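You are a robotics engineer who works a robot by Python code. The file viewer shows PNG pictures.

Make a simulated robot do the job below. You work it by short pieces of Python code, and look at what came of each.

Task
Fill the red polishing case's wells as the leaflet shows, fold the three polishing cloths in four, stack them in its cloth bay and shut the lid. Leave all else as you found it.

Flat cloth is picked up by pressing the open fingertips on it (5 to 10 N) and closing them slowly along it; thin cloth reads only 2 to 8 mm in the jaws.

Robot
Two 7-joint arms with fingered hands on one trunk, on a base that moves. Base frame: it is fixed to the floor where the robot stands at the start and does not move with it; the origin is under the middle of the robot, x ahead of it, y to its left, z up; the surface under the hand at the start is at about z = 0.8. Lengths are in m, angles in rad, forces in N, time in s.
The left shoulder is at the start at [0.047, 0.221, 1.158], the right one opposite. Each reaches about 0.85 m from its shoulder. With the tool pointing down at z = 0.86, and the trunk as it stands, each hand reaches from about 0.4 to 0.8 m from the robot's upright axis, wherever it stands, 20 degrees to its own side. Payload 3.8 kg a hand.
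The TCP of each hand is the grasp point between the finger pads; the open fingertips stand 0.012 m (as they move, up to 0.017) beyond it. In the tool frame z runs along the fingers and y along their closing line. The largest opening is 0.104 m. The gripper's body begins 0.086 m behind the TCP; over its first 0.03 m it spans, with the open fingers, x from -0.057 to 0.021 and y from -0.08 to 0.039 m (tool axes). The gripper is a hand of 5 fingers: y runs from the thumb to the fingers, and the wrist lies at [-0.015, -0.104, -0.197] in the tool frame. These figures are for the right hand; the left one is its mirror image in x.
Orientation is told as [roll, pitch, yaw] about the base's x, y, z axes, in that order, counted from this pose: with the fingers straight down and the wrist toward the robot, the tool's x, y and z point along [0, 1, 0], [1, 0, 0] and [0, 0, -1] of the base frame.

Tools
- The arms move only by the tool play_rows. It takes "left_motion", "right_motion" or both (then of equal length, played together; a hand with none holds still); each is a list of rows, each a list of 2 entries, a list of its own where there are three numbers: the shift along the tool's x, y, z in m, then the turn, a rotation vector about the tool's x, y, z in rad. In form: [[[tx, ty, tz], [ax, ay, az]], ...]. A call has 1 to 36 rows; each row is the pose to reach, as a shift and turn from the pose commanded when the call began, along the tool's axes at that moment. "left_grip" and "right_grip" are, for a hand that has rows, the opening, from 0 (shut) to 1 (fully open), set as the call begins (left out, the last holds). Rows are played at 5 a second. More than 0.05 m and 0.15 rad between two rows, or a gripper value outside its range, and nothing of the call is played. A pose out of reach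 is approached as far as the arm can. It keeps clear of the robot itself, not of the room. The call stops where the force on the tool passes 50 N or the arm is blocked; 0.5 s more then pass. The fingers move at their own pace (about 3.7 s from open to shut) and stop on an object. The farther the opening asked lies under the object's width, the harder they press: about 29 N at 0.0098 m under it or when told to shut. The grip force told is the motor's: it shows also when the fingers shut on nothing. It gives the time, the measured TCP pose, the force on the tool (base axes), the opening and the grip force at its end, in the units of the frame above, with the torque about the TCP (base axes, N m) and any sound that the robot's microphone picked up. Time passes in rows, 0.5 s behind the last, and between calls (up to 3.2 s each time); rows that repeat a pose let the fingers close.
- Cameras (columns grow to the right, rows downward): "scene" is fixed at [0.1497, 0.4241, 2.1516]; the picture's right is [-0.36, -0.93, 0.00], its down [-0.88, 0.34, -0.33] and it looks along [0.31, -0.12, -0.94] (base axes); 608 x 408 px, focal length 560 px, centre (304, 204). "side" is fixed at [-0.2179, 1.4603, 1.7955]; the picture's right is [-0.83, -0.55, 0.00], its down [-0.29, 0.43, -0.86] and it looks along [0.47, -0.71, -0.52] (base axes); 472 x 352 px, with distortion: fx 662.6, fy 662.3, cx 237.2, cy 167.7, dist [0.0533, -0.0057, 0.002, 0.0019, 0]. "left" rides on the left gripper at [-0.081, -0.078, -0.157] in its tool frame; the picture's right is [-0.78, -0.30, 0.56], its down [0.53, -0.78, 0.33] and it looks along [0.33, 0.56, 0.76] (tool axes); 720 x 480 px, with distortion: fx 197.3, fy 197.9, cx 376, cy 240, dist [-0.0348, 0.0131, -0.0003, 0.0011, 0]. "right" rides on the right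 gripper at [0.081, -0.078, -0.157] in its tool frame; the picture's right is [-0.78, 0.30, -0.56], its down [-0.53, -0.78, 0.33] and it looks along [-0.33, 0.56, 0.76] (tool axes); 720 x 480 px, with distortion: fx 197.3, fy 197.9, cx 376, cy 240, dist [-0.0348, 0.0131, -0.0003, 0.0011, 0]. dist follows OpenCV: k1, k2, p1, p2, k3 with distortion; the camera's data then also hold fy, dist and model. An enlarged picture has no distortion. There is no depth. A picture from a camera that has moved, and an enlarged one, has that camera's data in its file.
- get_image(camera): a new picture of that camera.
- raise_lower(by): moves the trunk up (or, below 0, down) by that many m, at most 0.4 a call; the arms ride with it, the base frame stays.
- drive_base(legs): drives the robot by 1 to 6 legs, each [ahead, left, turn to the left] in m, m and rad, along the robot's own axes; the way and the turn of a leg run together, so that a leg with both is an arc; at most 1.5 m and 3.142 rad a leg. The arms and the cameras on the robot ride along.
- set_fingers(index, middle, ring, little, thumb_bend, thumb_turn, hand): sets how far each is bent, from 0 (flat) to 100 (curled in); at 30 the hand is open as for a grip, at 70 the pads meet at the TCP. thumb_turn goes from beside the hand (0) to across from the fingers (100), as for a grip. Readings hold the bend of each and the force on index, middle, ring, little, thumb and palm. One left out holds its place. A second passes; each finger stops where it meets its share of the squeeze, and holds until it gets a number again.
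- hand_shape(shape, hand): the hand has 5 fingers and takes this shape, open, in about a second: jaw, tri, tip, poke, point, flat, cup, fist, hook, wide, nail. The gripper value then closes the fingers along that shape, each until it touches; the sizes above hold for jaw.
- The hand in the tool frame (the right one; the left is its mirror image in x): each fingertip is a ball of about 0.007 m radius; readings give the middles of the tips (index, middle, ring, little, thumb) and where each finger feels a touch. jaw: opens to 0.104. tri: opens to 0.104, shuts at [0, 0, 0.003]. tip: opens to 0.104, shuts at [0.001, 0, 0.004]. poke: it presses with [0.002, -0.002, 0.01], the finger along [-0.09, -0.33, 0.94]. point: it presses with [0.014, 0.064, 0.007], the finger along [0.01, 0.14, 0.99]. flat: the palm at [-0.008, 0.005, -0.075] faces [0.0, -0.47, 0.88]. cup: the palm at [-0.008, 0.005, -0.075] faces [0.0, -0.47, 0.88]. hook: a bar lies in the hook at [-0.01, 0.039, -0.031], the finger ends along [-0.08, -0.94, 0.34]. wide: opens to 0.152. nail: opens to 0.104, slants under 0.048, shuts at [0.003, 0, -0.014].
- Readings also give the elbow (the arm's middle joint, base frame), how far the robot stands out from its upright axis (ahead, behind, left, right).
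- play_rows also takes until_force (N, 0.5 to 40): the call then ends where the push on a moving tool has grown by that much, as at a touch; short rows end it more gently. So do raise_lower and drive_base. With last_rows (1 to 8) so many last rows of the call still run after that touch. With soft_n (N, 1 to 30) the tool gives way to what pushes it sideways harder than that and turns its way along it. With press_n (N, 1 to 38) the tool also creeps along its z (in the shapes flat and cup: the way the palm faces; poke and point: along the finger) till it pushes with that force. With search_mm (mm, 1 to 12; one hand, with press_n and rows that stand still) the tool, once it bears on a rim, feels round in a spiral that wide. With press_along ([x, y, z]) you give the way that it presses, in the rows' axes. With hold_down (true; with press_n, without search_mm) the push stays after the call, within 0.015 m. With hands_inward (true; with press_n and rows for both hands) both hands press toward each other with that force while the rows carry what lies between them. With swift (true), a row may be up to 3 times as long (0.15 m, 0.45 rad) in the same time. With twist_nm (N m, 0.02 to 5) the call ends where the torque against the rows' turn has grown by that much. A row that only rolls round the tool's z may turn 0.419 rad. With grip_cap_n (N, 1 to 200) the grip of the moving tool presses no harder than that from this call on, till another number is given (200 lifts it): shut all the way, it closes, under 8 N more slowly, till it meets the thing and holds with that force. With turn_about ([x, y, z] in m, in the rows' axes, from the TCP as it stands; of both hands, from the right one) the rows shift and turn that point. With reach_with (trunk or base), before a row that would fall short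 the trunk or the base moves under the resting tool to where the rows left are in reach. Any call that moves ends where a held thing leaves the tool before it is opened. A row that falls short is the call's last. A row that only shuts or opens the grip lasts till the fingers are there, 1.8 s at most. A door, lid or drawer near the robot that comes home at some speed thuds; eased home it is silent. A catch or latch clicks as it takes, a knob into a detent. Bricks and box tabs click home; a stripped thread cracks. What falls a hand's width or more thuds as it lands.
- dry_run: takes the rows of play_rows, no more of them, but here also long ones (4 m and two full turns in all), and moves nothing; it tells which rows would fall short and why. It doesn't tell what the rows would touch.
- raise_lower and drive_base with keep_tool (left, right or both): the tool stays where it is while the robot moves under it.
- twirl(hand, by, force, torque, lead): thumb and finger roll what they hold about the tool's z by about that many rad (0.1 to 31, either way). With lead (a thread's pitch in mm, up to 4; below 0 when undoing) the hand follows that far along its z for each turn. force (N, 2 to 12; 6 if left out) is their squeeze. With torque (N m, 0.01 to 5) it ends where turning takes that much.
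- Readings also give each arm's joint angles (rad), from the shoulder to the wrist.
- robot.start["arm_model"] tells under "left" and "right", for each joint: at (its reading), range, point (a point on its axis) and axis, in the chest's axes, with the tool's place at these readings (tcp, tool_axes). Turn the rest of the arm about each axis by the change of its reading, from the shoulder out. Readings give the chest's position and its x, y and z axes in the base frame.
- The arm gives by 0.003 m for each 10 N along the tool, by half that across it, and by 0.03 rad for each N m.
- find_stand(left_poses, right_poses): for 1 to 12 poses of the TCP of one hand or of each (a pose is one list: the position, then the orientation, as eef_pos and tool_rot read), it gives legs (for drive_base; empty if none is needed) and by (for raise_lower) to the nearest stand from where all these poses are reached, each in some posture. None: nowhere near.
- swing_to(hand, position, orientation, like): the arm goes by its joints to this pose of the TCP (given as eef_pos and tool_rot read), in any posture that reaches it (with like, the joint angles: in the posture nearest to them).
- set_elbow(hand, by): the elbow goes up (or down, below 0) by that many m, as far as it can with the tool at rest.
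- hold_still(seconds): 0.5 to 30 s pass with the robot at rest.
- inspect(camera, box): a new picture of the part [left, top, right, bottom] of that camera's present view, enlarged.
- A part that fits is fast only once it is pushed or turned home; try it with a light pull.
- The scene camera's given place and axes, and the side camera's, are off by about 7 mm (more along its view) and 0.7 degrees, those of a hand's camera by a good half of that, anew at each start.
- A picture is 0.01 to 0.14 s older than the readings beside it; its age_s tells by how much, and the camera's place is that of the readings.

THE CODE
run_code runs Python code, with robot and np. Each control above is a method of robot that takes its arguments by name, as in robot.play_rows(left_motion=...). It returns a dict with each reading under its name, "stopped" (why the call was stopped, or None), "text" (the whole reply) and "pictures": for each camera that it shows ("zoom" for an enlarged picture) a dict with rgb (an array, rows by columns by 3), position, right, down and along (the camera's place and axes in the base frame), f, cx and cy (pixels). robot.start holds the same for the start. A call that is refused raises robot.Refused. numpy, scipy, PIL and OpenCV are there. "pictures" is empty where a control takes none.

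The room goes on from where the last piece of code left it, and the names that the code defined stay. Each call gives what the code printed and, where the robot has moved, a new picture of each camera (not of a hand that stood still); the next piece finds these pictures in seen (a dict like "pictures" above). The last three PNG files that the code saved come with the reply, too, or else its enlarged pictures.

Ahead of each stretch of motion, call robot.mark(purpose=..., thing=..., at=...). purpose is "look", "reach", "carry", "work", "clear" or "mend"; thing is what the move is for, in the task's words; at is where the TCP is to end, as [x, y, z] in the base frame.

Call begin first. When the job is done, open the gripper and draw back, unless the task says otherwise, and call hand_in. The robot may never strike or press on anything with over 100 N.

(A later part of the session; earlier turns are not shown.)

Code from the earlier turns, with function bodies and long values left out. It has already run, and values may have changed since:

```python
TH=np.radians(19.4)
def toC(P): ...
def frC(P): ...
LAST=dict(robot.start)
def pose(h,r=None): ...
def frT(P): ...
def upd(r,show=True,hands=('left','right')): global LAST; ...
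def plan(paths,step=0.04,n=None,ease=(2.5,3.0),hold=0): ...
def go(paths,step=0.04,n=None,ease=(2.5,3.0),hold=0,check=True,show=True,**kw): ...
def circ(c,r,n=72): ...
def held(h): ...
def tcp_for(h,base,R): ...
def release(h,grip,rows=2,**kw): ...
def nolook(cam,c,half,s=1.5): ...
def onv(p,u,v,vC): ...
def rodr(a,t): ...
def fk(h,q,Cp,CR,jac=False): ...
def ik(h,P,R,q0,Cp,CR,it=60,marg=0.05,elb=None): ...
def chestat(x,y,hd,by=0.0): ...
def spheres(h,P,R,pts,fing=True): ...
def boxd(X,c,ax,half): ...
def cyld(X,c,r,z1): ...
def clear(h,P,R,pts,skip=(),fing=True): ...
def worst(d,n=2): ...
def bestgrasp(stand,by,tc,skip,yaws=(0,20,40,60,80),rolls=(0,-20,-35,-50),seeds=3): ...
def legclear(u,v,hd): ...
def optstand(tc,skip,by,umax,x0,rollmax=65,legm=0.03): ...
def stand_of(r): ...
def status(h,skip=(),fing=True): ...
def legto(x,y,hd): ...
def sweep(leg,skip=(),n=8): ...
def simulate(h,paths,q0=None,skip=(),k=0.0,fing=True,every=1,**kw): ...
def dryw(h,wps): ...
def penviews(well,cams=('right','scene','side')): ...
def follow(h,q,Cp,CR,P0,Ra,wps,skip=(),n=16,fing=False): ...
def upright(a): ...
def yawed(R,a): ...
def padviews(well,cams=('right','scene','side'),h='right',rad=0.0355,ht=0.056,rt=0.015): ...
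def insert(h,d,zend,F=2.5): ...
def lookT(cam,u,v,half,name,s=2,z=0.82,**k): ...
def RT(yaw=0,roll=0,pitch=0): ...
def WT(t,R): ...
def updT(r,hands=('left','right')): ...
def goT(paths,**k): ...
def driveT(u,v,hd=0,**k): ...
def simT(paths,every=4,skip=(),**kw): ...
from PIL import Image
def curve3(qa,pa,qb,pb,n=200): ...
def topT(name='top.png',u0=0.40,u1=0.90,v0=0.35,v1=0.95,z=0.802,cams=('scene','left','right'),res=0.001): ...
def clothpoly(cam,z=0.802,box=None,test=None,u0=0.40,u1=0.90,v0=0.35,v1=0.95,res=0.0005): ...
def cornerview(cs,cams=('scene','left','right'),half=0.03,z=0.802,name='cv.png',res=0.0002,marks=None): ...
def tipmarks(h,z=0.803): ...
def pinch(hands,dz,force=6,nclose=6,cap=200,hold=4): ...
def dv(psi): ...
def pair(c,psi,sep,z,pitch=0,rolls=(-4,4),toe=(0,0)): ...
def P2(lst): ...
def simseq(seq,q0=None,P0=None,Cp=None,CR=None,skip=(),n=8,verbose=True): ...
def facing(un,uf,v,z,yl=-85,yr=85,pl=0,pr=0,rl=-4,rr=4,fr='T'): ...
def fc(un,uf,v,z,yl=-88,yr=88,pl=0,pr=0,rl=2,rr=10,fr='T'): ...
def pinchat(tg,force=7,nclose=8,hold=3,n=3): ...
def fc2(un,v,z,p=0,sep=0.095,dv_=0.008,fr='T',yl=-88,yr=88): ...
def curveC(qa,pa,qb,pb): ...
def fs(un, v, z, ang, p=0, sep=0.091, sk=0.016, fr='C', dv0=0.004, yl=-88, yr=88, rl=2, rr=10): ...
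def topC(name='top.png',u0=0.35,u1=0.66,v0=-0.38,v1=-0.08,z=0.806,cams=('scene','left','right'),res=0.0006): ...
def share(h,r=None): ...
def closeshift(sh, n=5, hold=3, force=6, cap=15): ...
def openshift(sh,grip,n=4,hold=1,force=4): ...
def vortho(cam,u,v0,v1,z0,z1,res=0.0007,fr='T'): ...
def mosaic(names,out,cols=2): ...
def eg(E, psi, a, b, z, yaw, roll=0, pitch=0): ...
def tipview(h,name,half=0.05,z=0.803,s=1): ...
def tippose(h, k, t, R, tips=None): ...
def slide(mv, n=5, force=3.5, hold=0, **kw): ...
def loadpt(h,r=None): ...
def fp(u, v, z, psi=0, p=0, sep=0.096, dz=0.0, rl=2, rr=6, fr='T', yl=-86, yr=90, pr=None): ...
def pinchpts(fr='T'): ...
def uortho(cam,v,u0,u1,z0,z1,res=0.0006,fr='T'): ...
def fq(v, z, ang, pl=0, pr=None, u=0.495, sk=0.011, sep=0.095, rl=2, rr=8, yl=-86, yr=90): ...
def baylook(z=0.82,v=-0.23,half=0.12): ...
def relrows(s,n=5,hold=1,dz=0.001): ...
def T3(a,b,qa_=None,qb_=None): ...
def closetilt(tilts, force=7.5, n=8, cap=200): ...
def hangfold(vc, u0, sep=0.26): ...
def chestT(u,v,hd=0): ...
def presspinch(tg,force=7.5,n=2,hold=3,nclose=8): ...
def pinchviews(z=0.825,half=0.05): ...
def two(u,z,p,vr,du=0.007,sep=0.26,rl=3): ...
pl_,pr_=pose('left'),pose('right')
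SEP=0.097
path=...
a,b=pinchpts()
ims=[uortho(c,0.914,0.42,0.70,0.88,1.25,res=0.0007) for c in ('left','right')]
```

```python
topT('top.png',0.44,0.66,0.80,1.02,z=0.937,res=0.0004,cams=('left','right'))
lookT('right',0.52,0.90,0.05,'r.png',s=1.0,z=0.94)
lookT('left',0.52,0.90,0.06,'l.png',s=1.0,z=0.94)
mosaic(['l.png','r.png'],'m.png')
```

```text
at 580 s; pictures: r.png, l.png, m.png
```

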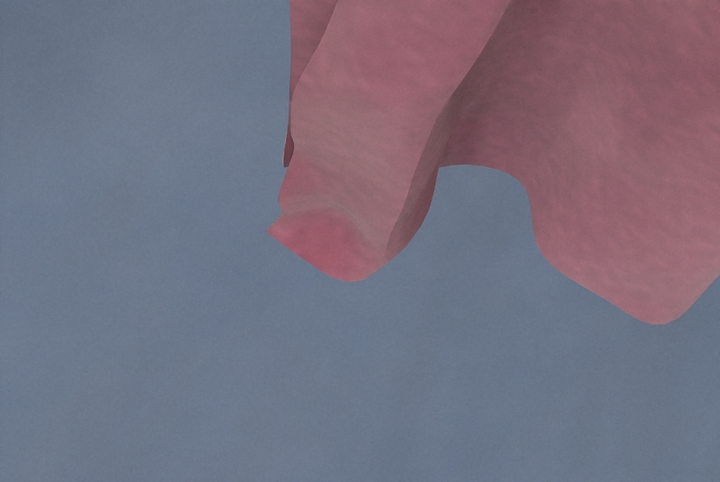

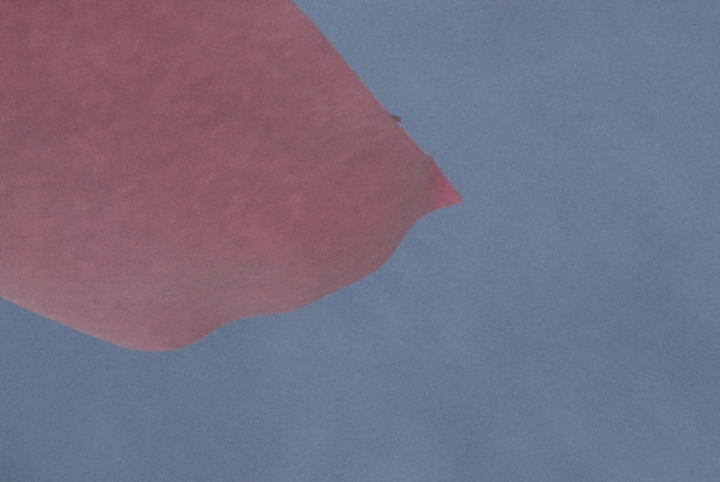

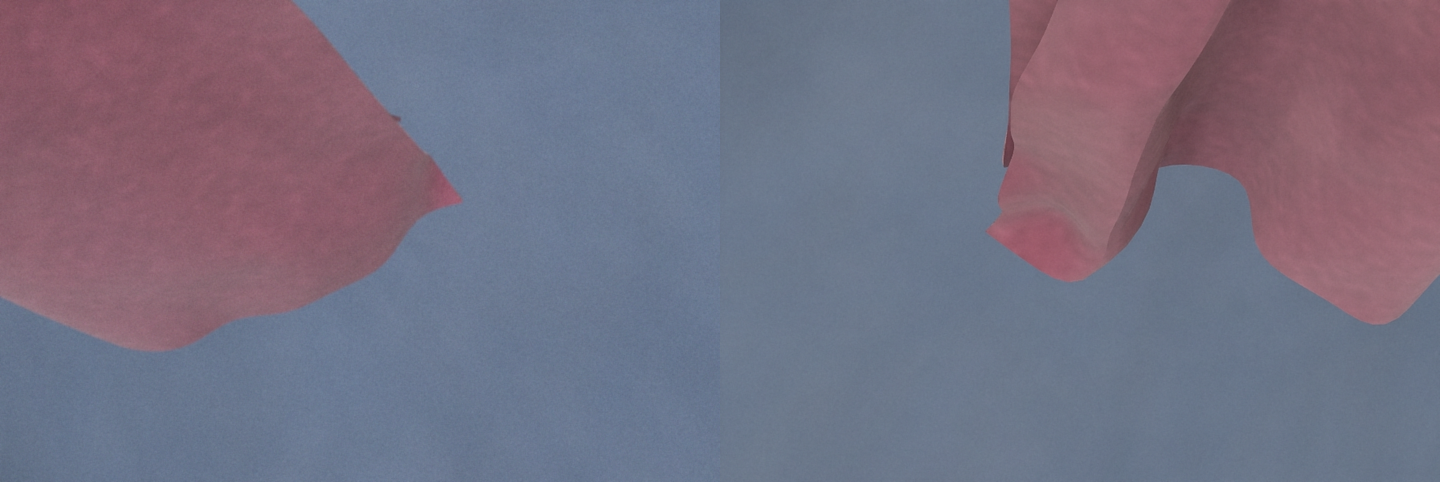

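View /workdir/runs/start0/top.png

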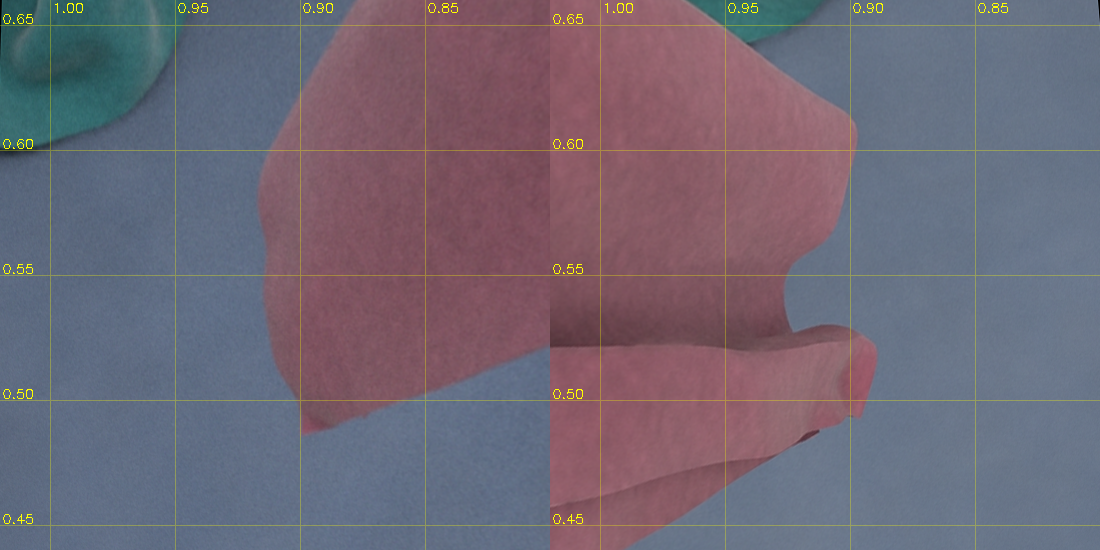

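```python
bC=frC([0.02,-0.16,0]); leg=legto(bC[0],bC[1],TH); print(leg); sweep(leg)
upd(robot.drive_base(legs=[leg]),False)
print(pinchpts('C'), toC([*LAST['robot x, y, heading'][:2],0]))
def fq2(v,z,ang,pl,pr,u=0.495,sep=0.096,rr=8): return fq(v,z,ang,pl,pr,u=u,sk=0.0,sep=sep,rr=rr)
A=[fq2(-0.15,1.16,90,-17,-20,rr=10),fq2(-0.14,1.115,90,-13,-17,rr=9)]
B=[fq2(-0.16,1.088,90,-11,-14),fq2(-0.213,1.056,90,-10,-10),fq2(-0.283,1.012,90,-9,-6)]
Cc=[fq2(-0.282,0.97,90,-6,-4),fq2(-0.258,0.935,90,-1,-5),fq2(-0.221,0.908,90,3,-8),fq2(-0.193,0.877,90,6,-10),fq2(-0.19,0.84,90,6,-10)]
q,cur=simseq([('%d'%i,p) for i,p in enumerate(A+B+Cc)])
ims=[uortho(c,-0.2,0.36,0.64,0.88,1.25,res=0.0007,fr='C') for c in ('left','right','side')]
Image.fromarray(np.concatenate(ims,1)).save('v.png')
```

```text
[-0.09029591240438228, -1.1109617110320311, 0.049593874886899925]
0.12 [0.078 0.815] leg 1.043 [('left', array([0.53, 0.75, 1.21]), [('table', 0.344, 'upper'), ('lid', 0.552, 'fing')]), ('right', array([0.63, 0.75, 1.21]), [('table', 0.297, 'elbow'), ('lid', 0.332, 'elbow')])]
0.25 [0.068 0.676] leg 0.907 [('left', array([0.52, 0.61, 1.21]), [('table', 0.347, 'upper'), ('lid', 0.438, 'fing')]), ('right', array([0.62, 0.62, 1.21]), [('lid', 0.264, 'fore'), ('by', 0.267, 'elbow')])]
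0.38 [0.06  0.537] leg 0.772 [('left', array([0.5 , 0.48, 1.21]), [('lid', 0.335, 'fing'), ('table', 0.351, 'upper')]), ('right', array([0.6 , 0.48, 1.21]), [('lid', 0.213, 'fore'), ('by', 0.229, 'elbow')])]
0.50 [0.052 0.398] leg 0.638 [('left', array([0.49, 0.34, 1.21]), [('lid', 0.255, 'fing'), ('table', 0.354, 'upper')]), ('right', array([0.58, 0.35, 1.21]), [('lid', 0.178, 'thumb'), ('bw', 0.236, 'elbow')])]
0.62 [0.044 0.259] leg 0.506 [('left', array([0.47, 0.21, 1.21]), [('lid', 0.229, 'fing'), ('by', 0.324, 'thumb')]), ('right', array([0.57, 0.21, 1.21]), [('lid', 0.147, 'fing'), ('penR', 0.229, 'elbow')])]
0.75 [0.038 0.12 ] leg 0.377 [('left', array([0.46, 0.07, 1.21]), [('lid', 0.24, 'fing'), ('by', 0.312, 'thumb')]), ('right', array([0.56, 0.08, 1.21]), [('lid', 0.155, 'fing'), ('case', 0.25, 'elbow')])]
0.88 [ 0.033 -0.02 ] leg 0.254 [('left', array([ 0.45, -0.07,  1.21]), [('lid', 0.25, 'fing'), ('penR', 0.316, 'thumb')]), ('right', array([ 0.55, -0.06,  1.21]), [('lid', 0.163, 'fing'), ('case', 0.251, 'elbow')])]
1.00 [ 0.028 -0.159] leg 0.145 [('left', array([ 0.44, -0.2 ,  1.21]), [('lid', 0.26, 'fing'), ('penR', 0.319, 'thumb')]), ('right', array([ 0.53, -0.2 ,  1.21]), [('lid', 0.171, 'fing'), ('case', 0.291, 'elbow')])]
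[array([ 0.4418, -0.1833,  1.2094]), array([ 0.5379, -0.1826,  1.2092])] [ 0.0282 -0.1445  0.    ]
0        err 0.000 (0.151, 'right', 'lid', 'hand') (0.033, 'fing', 'fing') [ 1.88  0.81 -1.29  1.87  2.16 -1.03 -0.44] [ 1.56  0.42 -0.84  1.26  1.98 -1.49 -0.58]
1        err 0.000 (0.125, 'right', 'lid', 'hand') (0.035, 'fing', 'fing') [ 1.85  0.84 -1.35  1.92  2.1  -1.02 -0.45] [ 1.5   0.43 -0.89  1.31  1.93 -1.45 -0.61]
2        err 0.000 (0.114, 'right', 'lid', 'hand') (0.034, 'fing', 'thumb') [ 1.84  0.78 -1.41  1.92  2.03 -0.98 -0.41] [ 1.47  0.48 -0.9   1.35  1.91 -1.46 -0.64]
3        err 0.000 (0.104, 'right', 'lid', 'hand') (0.032, 'fing', 'thumb') [ 1.83  0.62 -1.48  1.88  1.91 -0.89 -0.31] [ 1.42  0.58 -0.91  1.38  1.91 -1.52 -0.71]
4        err 0.000 (0.093, 'right', 'lid', 'hand') (0.031, 'fing', 'thumb') [ 1.81  0.4  -1.57  1.76  1.79 -0.79 -0.21] [ 1.35  0.71 -0.91  1.4   1.91 -1.57 -0.84]
5        err 0.000 (0.082, 'right', 'lid', 'hand') (0.029, 'fing', 'thumb') [ 1.77  0.37 -1.64  1.75  1.73 -0.77 -0.19] [ 1.3   0.71 -0.95  1.4   1.86 -1.53 -0.88]
6        err 0.000 (0.074, 'right', 'lid', 'hand') (0.027, 'fing', 'thumb') [ 1.76  0.39 -1.7   1.76  1.69 -0.8  -0.2 ] [ 1.24  0.67 -0.97  1.4   1.83 -1.45 -0.9 ]
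7        err 0.000 (0.065, 'right', 'lid', 'wrist') (0.026, 'fing', 'thumb') [ 1.76  0.45 -1.75  1.8   1.67 -0.82 -0.22] [ 1.19  0.61 -0.99  1.39  1.81 -1.36 -0.91]
8        err 0.000 (0.056, 'right', 'lid', 'wrist') (0.026, 'fing', 'thumb') [ 1.73  0.49 -1.8   1.82  1.64 -0.82 -0.24] [ 1.14  0.55 -1.01  1.35  1.79 -1.28 -0.94]
9        err 0.000 (0.042, 'right', 'case', 'hand') (0.026, 'fing', 'thumb') [ 1.68  0.48 -1.85  1.79  1.58 -0.76 -0.25] [ 1.1   0.53 -1.03  1.29  1.78 -1.24 -1.01]
at 590 s; pictures: scene, right, left, side, v.png
```

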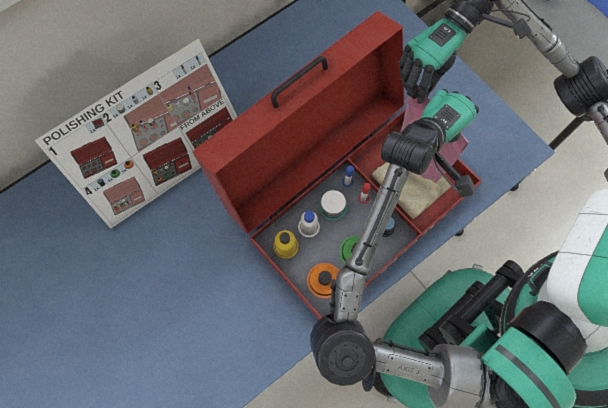

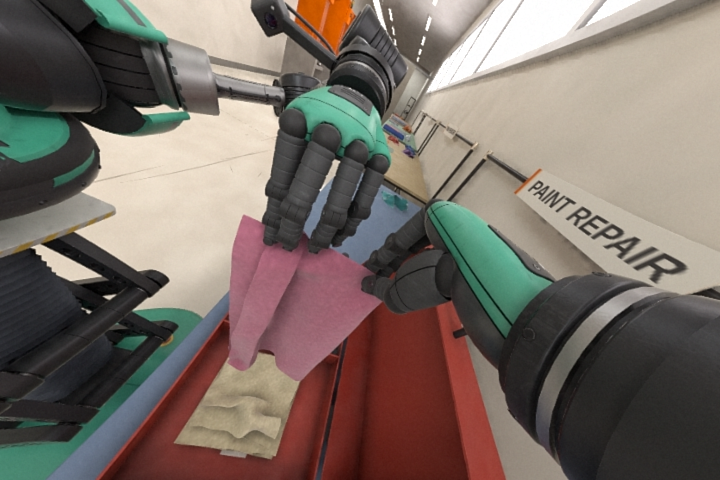

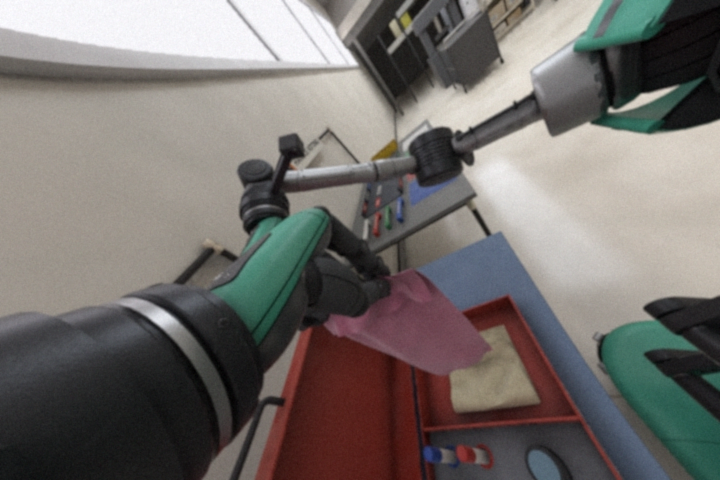

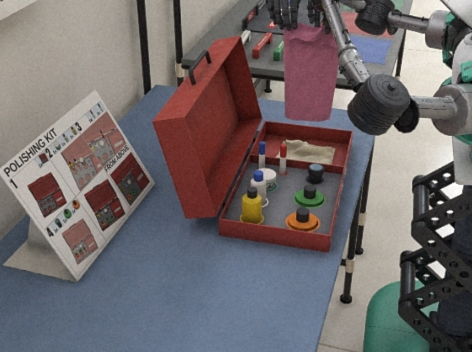

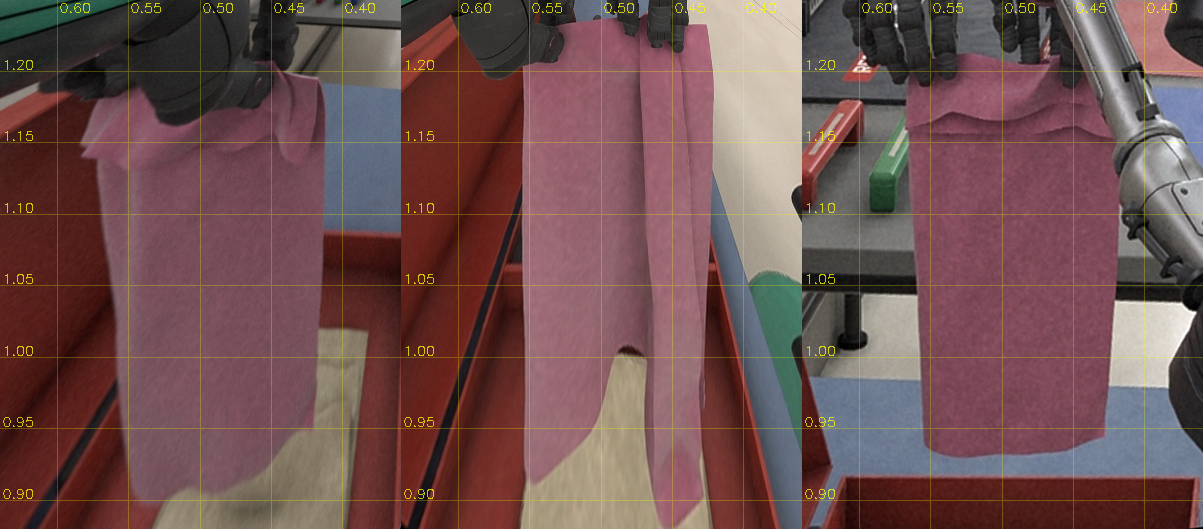

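```python
robot.mark(purpose='work',thing='pink polishing cloth (second fold, on the stack in the cloth bay)',at=[float(x) for x in frC([0.45,-0.18,0.845])])
A=[fq2(-0.152,1.16,90,-17,-20,rr=10),fq2(-0.14,1.112,90,-13,-17,rr=9)]
B=[fq2(-0.16,1.085,90,-11,-14),fq2(-0.213,1.053,90,-10,-10),fq2(-0.283,1.008,90,-9,-6)]
rows,_=plan(P2(A+B),0.022); print(len(rows['left_motion']))
go(P2(A+B),step=0.022,hold=1,show=False); print(pinchpts('C'))
baylook(z=0.85,v=-0.22,half=0.13)
```

```text
16
[array([ 0.447 , -0.2829,  1.0076]), array([ 0.5431, -0.2835,  1.0082])]
at 595 s; pictures: scene, right, left, side, s.png, c.png, m.png
```

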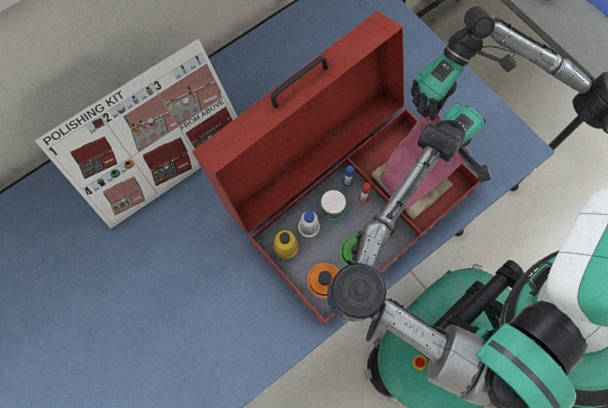

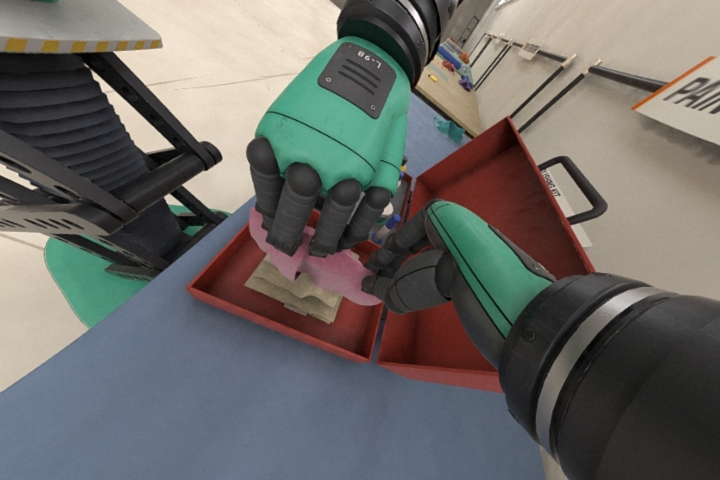

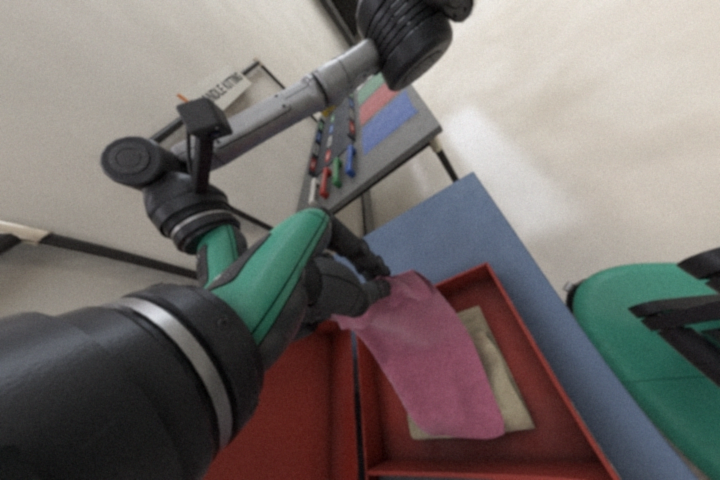

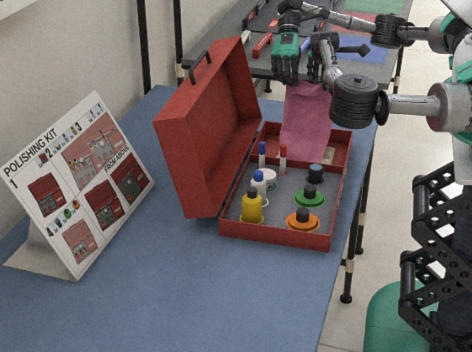

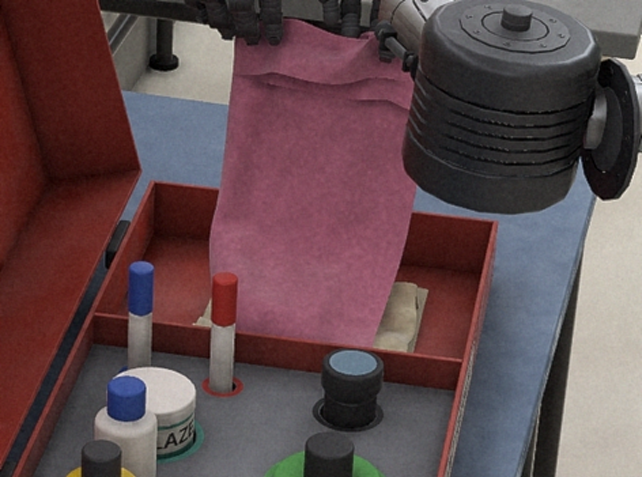

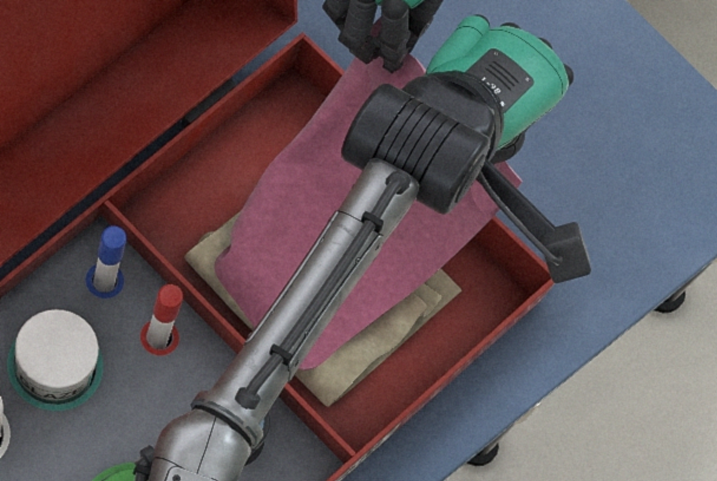

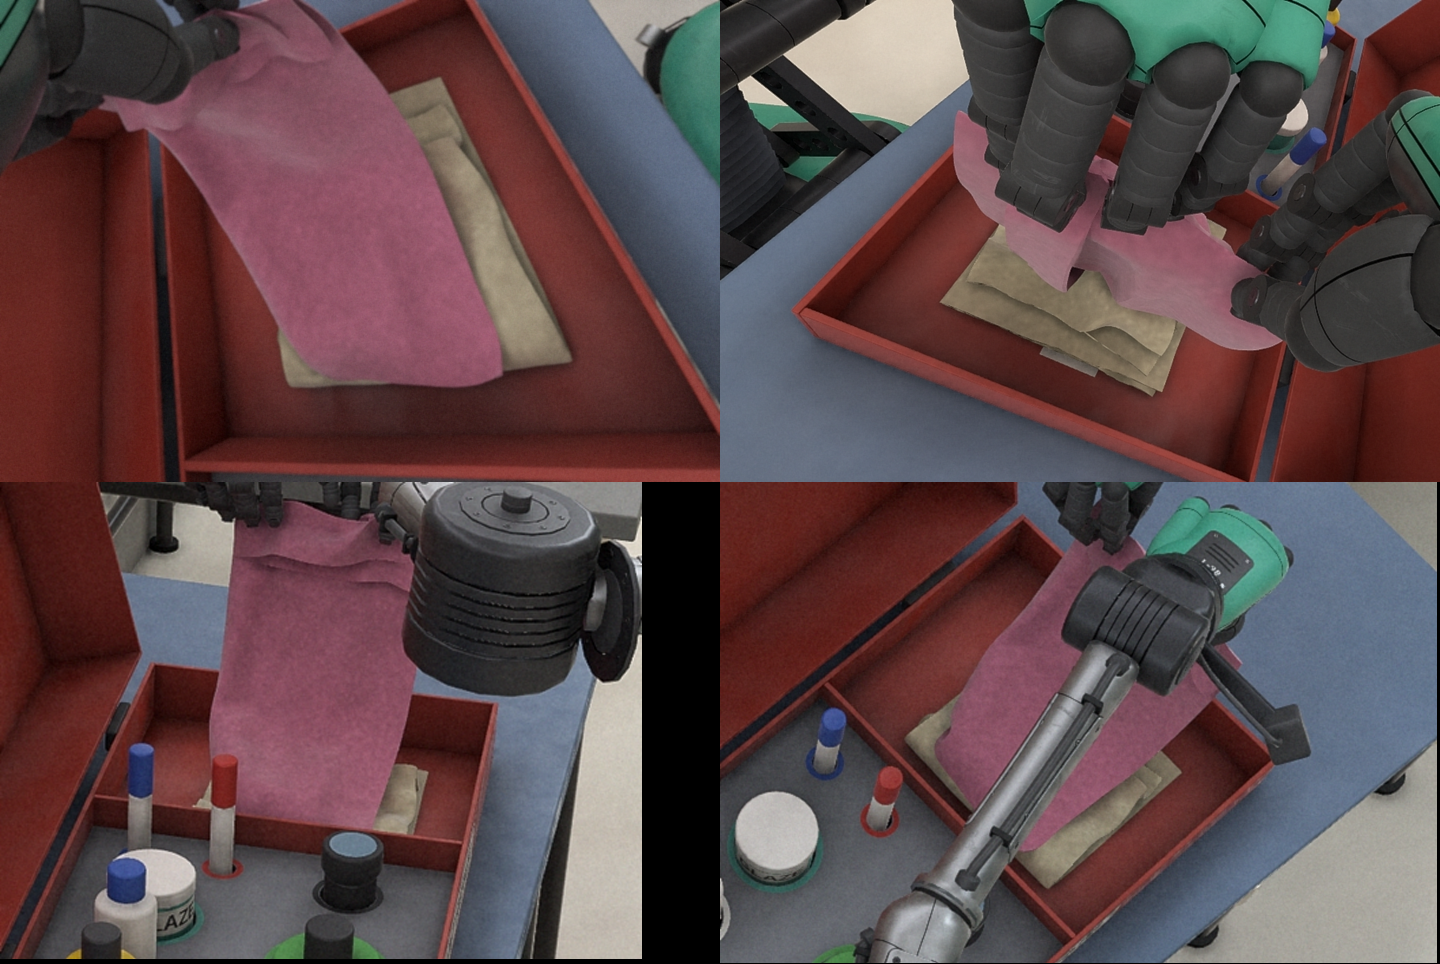

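```python
topC('top.png',0.38,0.64,-0.34,-0.10,z=0.835,cams=('scene','left'),res=0.0005)
a=vortho('left',0.435,-0.36,-0.10,0.79,1.04,res=0.0005,fr='C'); b=vortho('left',0.565,-0.36,-0.10,0.79,1.04,res=0.0005,fr='C'); c=vortho('scene',0.565,-0.36,-0.10,0.79,1.04,res=0.0005,fr='C')
Image.fromarray(np.concatenate([a,b,c],1)).save('v.png')
```

```text
at 600 s; pictures: top.png, v.png
```

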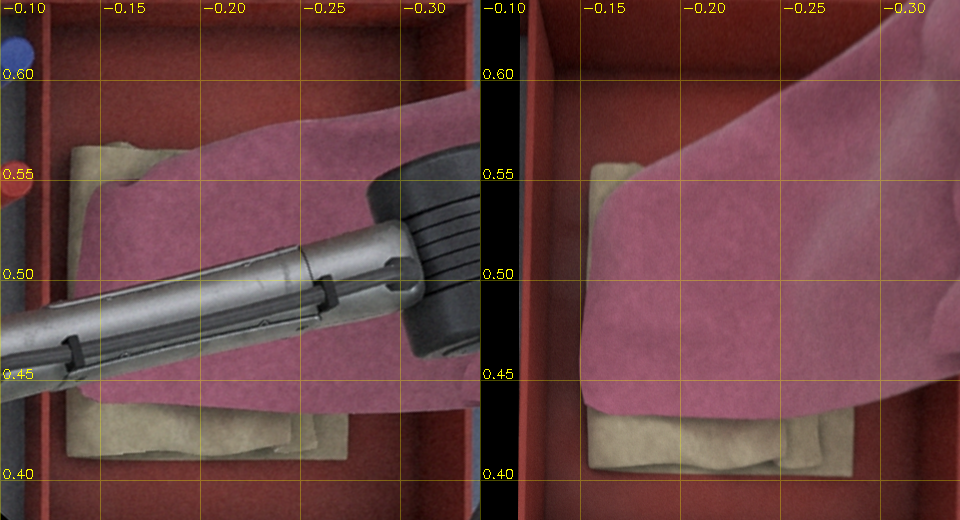

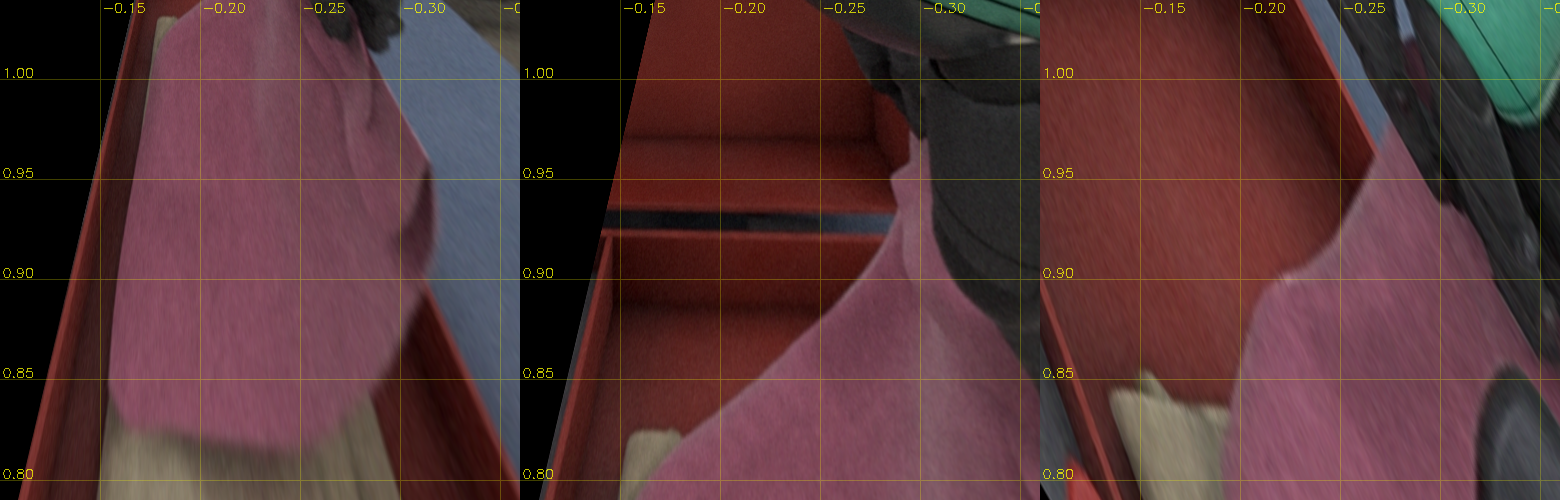

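```python
Cc=[fq2(-0.286,0.968,90,-6,-4),fq2(-0.258,0.937,90,-1,-5),fq2(-0.221,0.911,90,3,-8),fq2(-0.192,0.886,90,6,-10)]
go(P2(Cc),step=0.022,hold=1,show=False); print(pinchpts('C'))
for h in ('left','right'): print(h,LAST[h+'_wrist_force'],LAST[h+'_fingertips'])
baylook(z=0.85,v=-0.21,half=0.11)
topC('top.png',0.38,0.64,-0.34,-0.10,z=0.84,cams=('scene','left','right'),res=0.0005)
```

```text
[array([ 0.4467, -0.1917,  0.8869]), array([ 0.5434, -0.1917,  0.8857])]
left [1.4, -0.1, 0.4] [[-0.0068, 0.0034, 0.0041], [0.0083, 0.0028, 0.0052], [0.0281, 0.001, 0.0006], [0.0432, 0.0019, -0.0122], [-0.0014, -0.0105, 0.0029]]
right [-1.8, -0.1, -0.1] [[0.0056, 0.0017, 0.0036], [-0.0102, 0.0021, 0.0052], [-0.0281, 0.0004, 0.0007], [-0.0427, 0.0025, -0.012], [0.0015, -0.0114, 0.0032]]
at 609 s; pictures: scene, right, left, side, c.png, m.png, top.png
```

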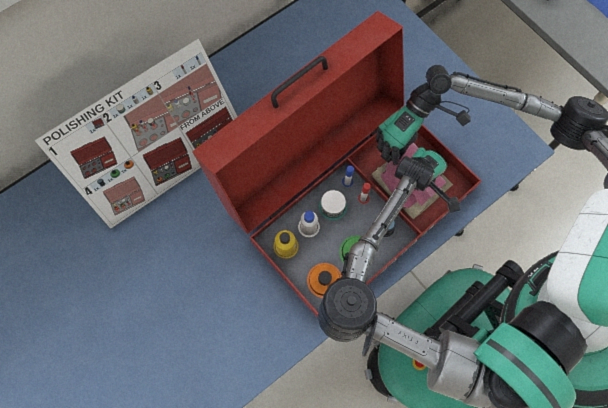

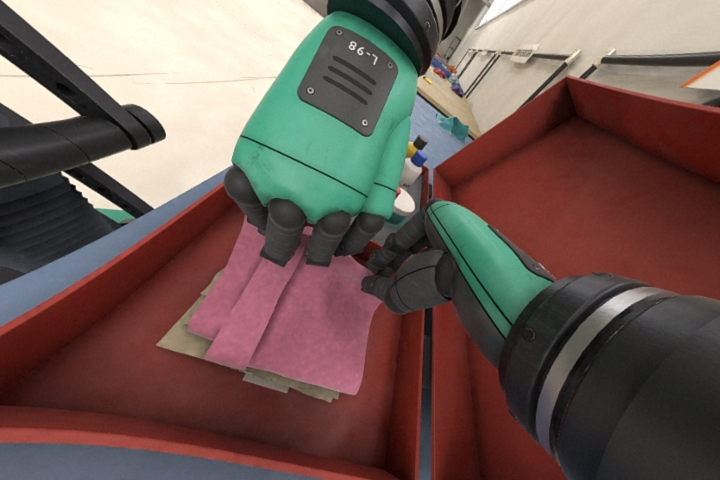

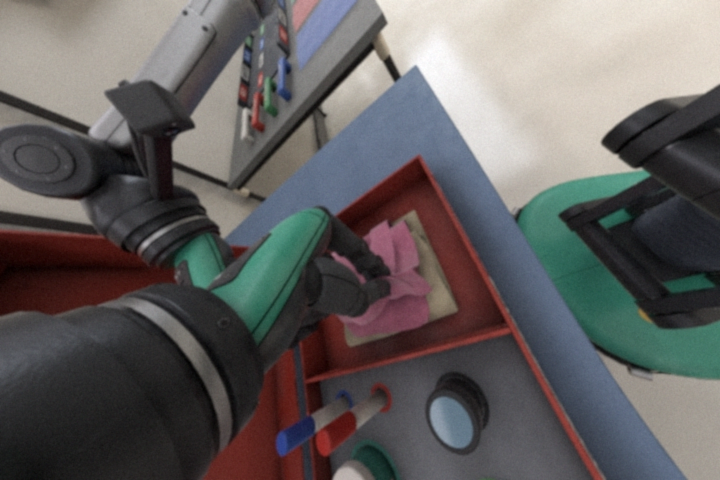

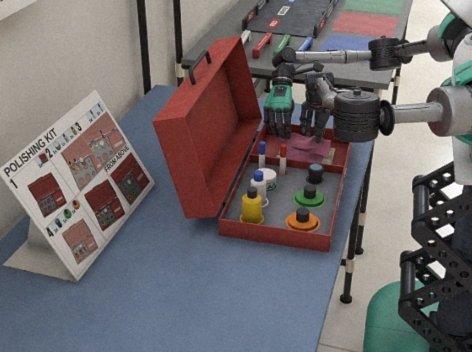

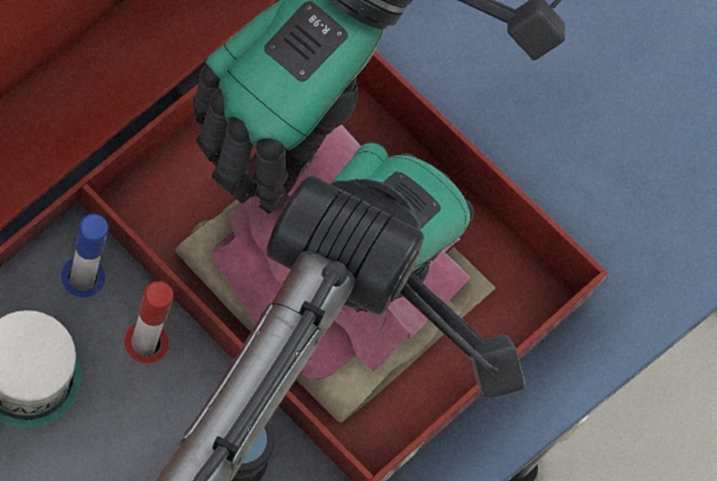

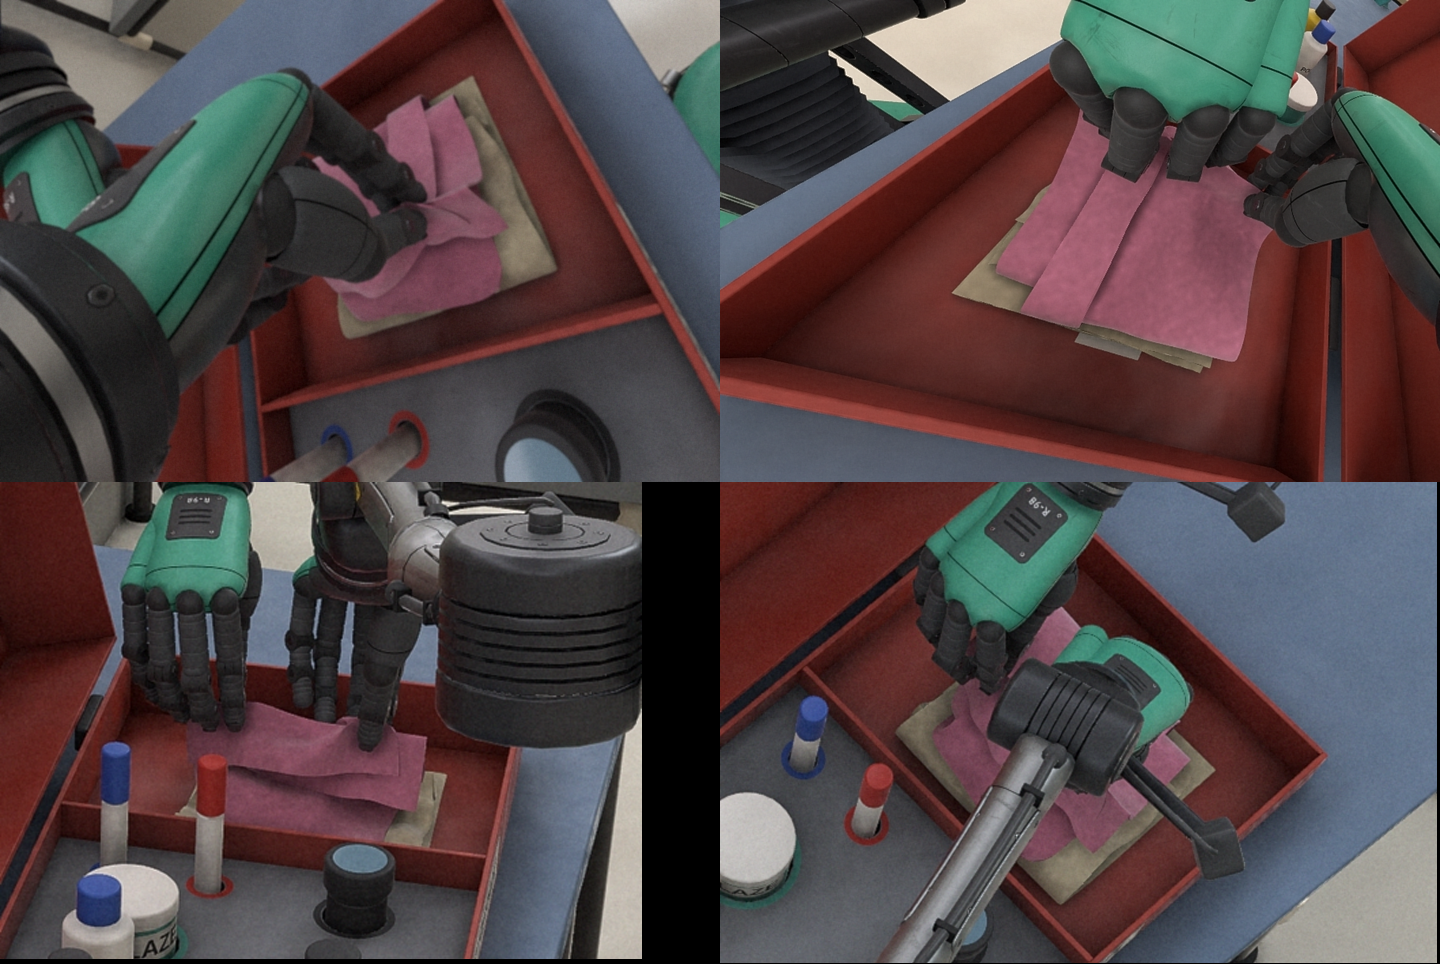

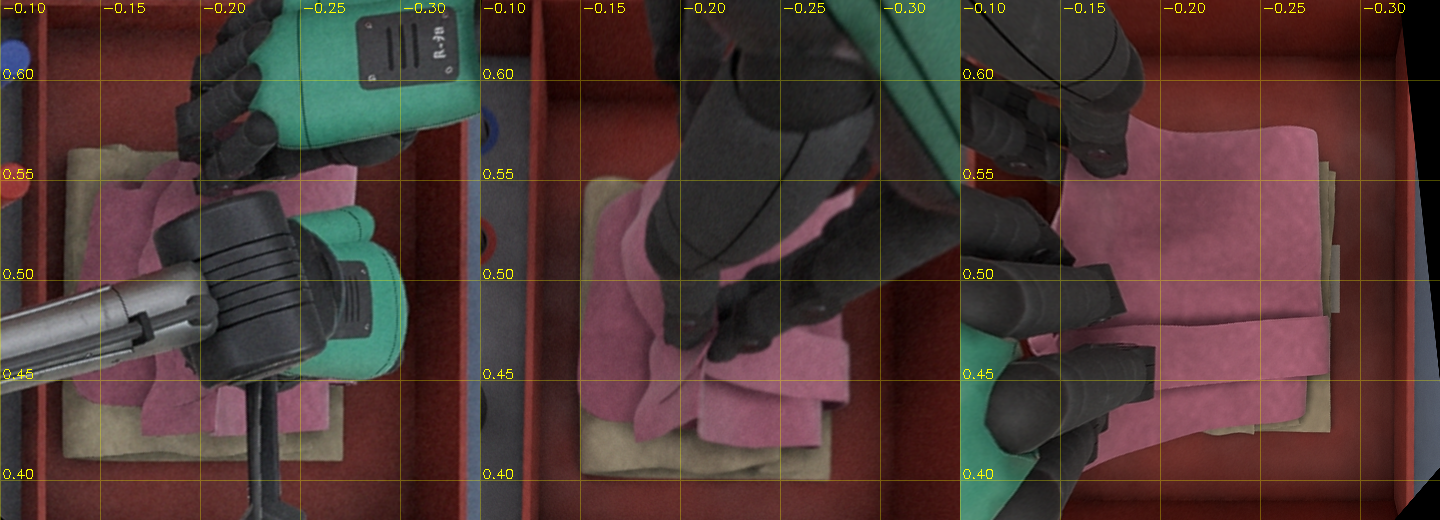

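```python
D=[fq2(-0.175,0.868,90,7,-10,sep=0.095),fq2(-0.175,0.853,90,7,-10,sep=0.094),fq2(-0.183,0.840,90,7,-10,sep=0.093)]
simT(P2(D),step=0.012)
go(P2(D),step=0.012,hold=1,show=False); print(pinchpts('C'))
for h in ('left','right'): print(h,LAST[h+'_wrist_force'],LAST[h+'_fingertips'])
baylook(z=0.84,v=-0.20,half=0.10)
```

```text
sim rows 8 err 0.000 room (0.042, 'right', 7, 'case', 'hand') hands (0.022, 7, 'fing', 'thumb') {'left': array([ 1.66,  0.5 , -1.83,  1.79,  1.58, -0.79, -0.26]), 'right': array([ 1.08,  0.51, -1.01,  1.29,  1.75, -1.25, -0.99])}
[array([ 0.4479, -0.1835,  0.8397]), array([ 0.5415, -0.1838,  0.8405])]
left [-0.1, 0.0, 0.4] [[-0.0071, 0.0045, 0.0043], [0.0083, 0.0028, 0.0052], [0.028, -0.0006, 0.0012], [0.0432, 0.0019, -0.0122], [-0.0014, -0.0105, 0.0029]]
right [-0.5, 0.4, 0.2] [[0.0056, 0.0017, 0.0036], [-0.0102, 0.0021, 0.0052], [-0.0281, 0.0004, 0.0007], [-0.0427, 0.0025, -0.012], [0.0015, -0.0114, 0.0032]]
at 615 s; pictures: scene, right, left, side, s.png, c.png, m.png
```

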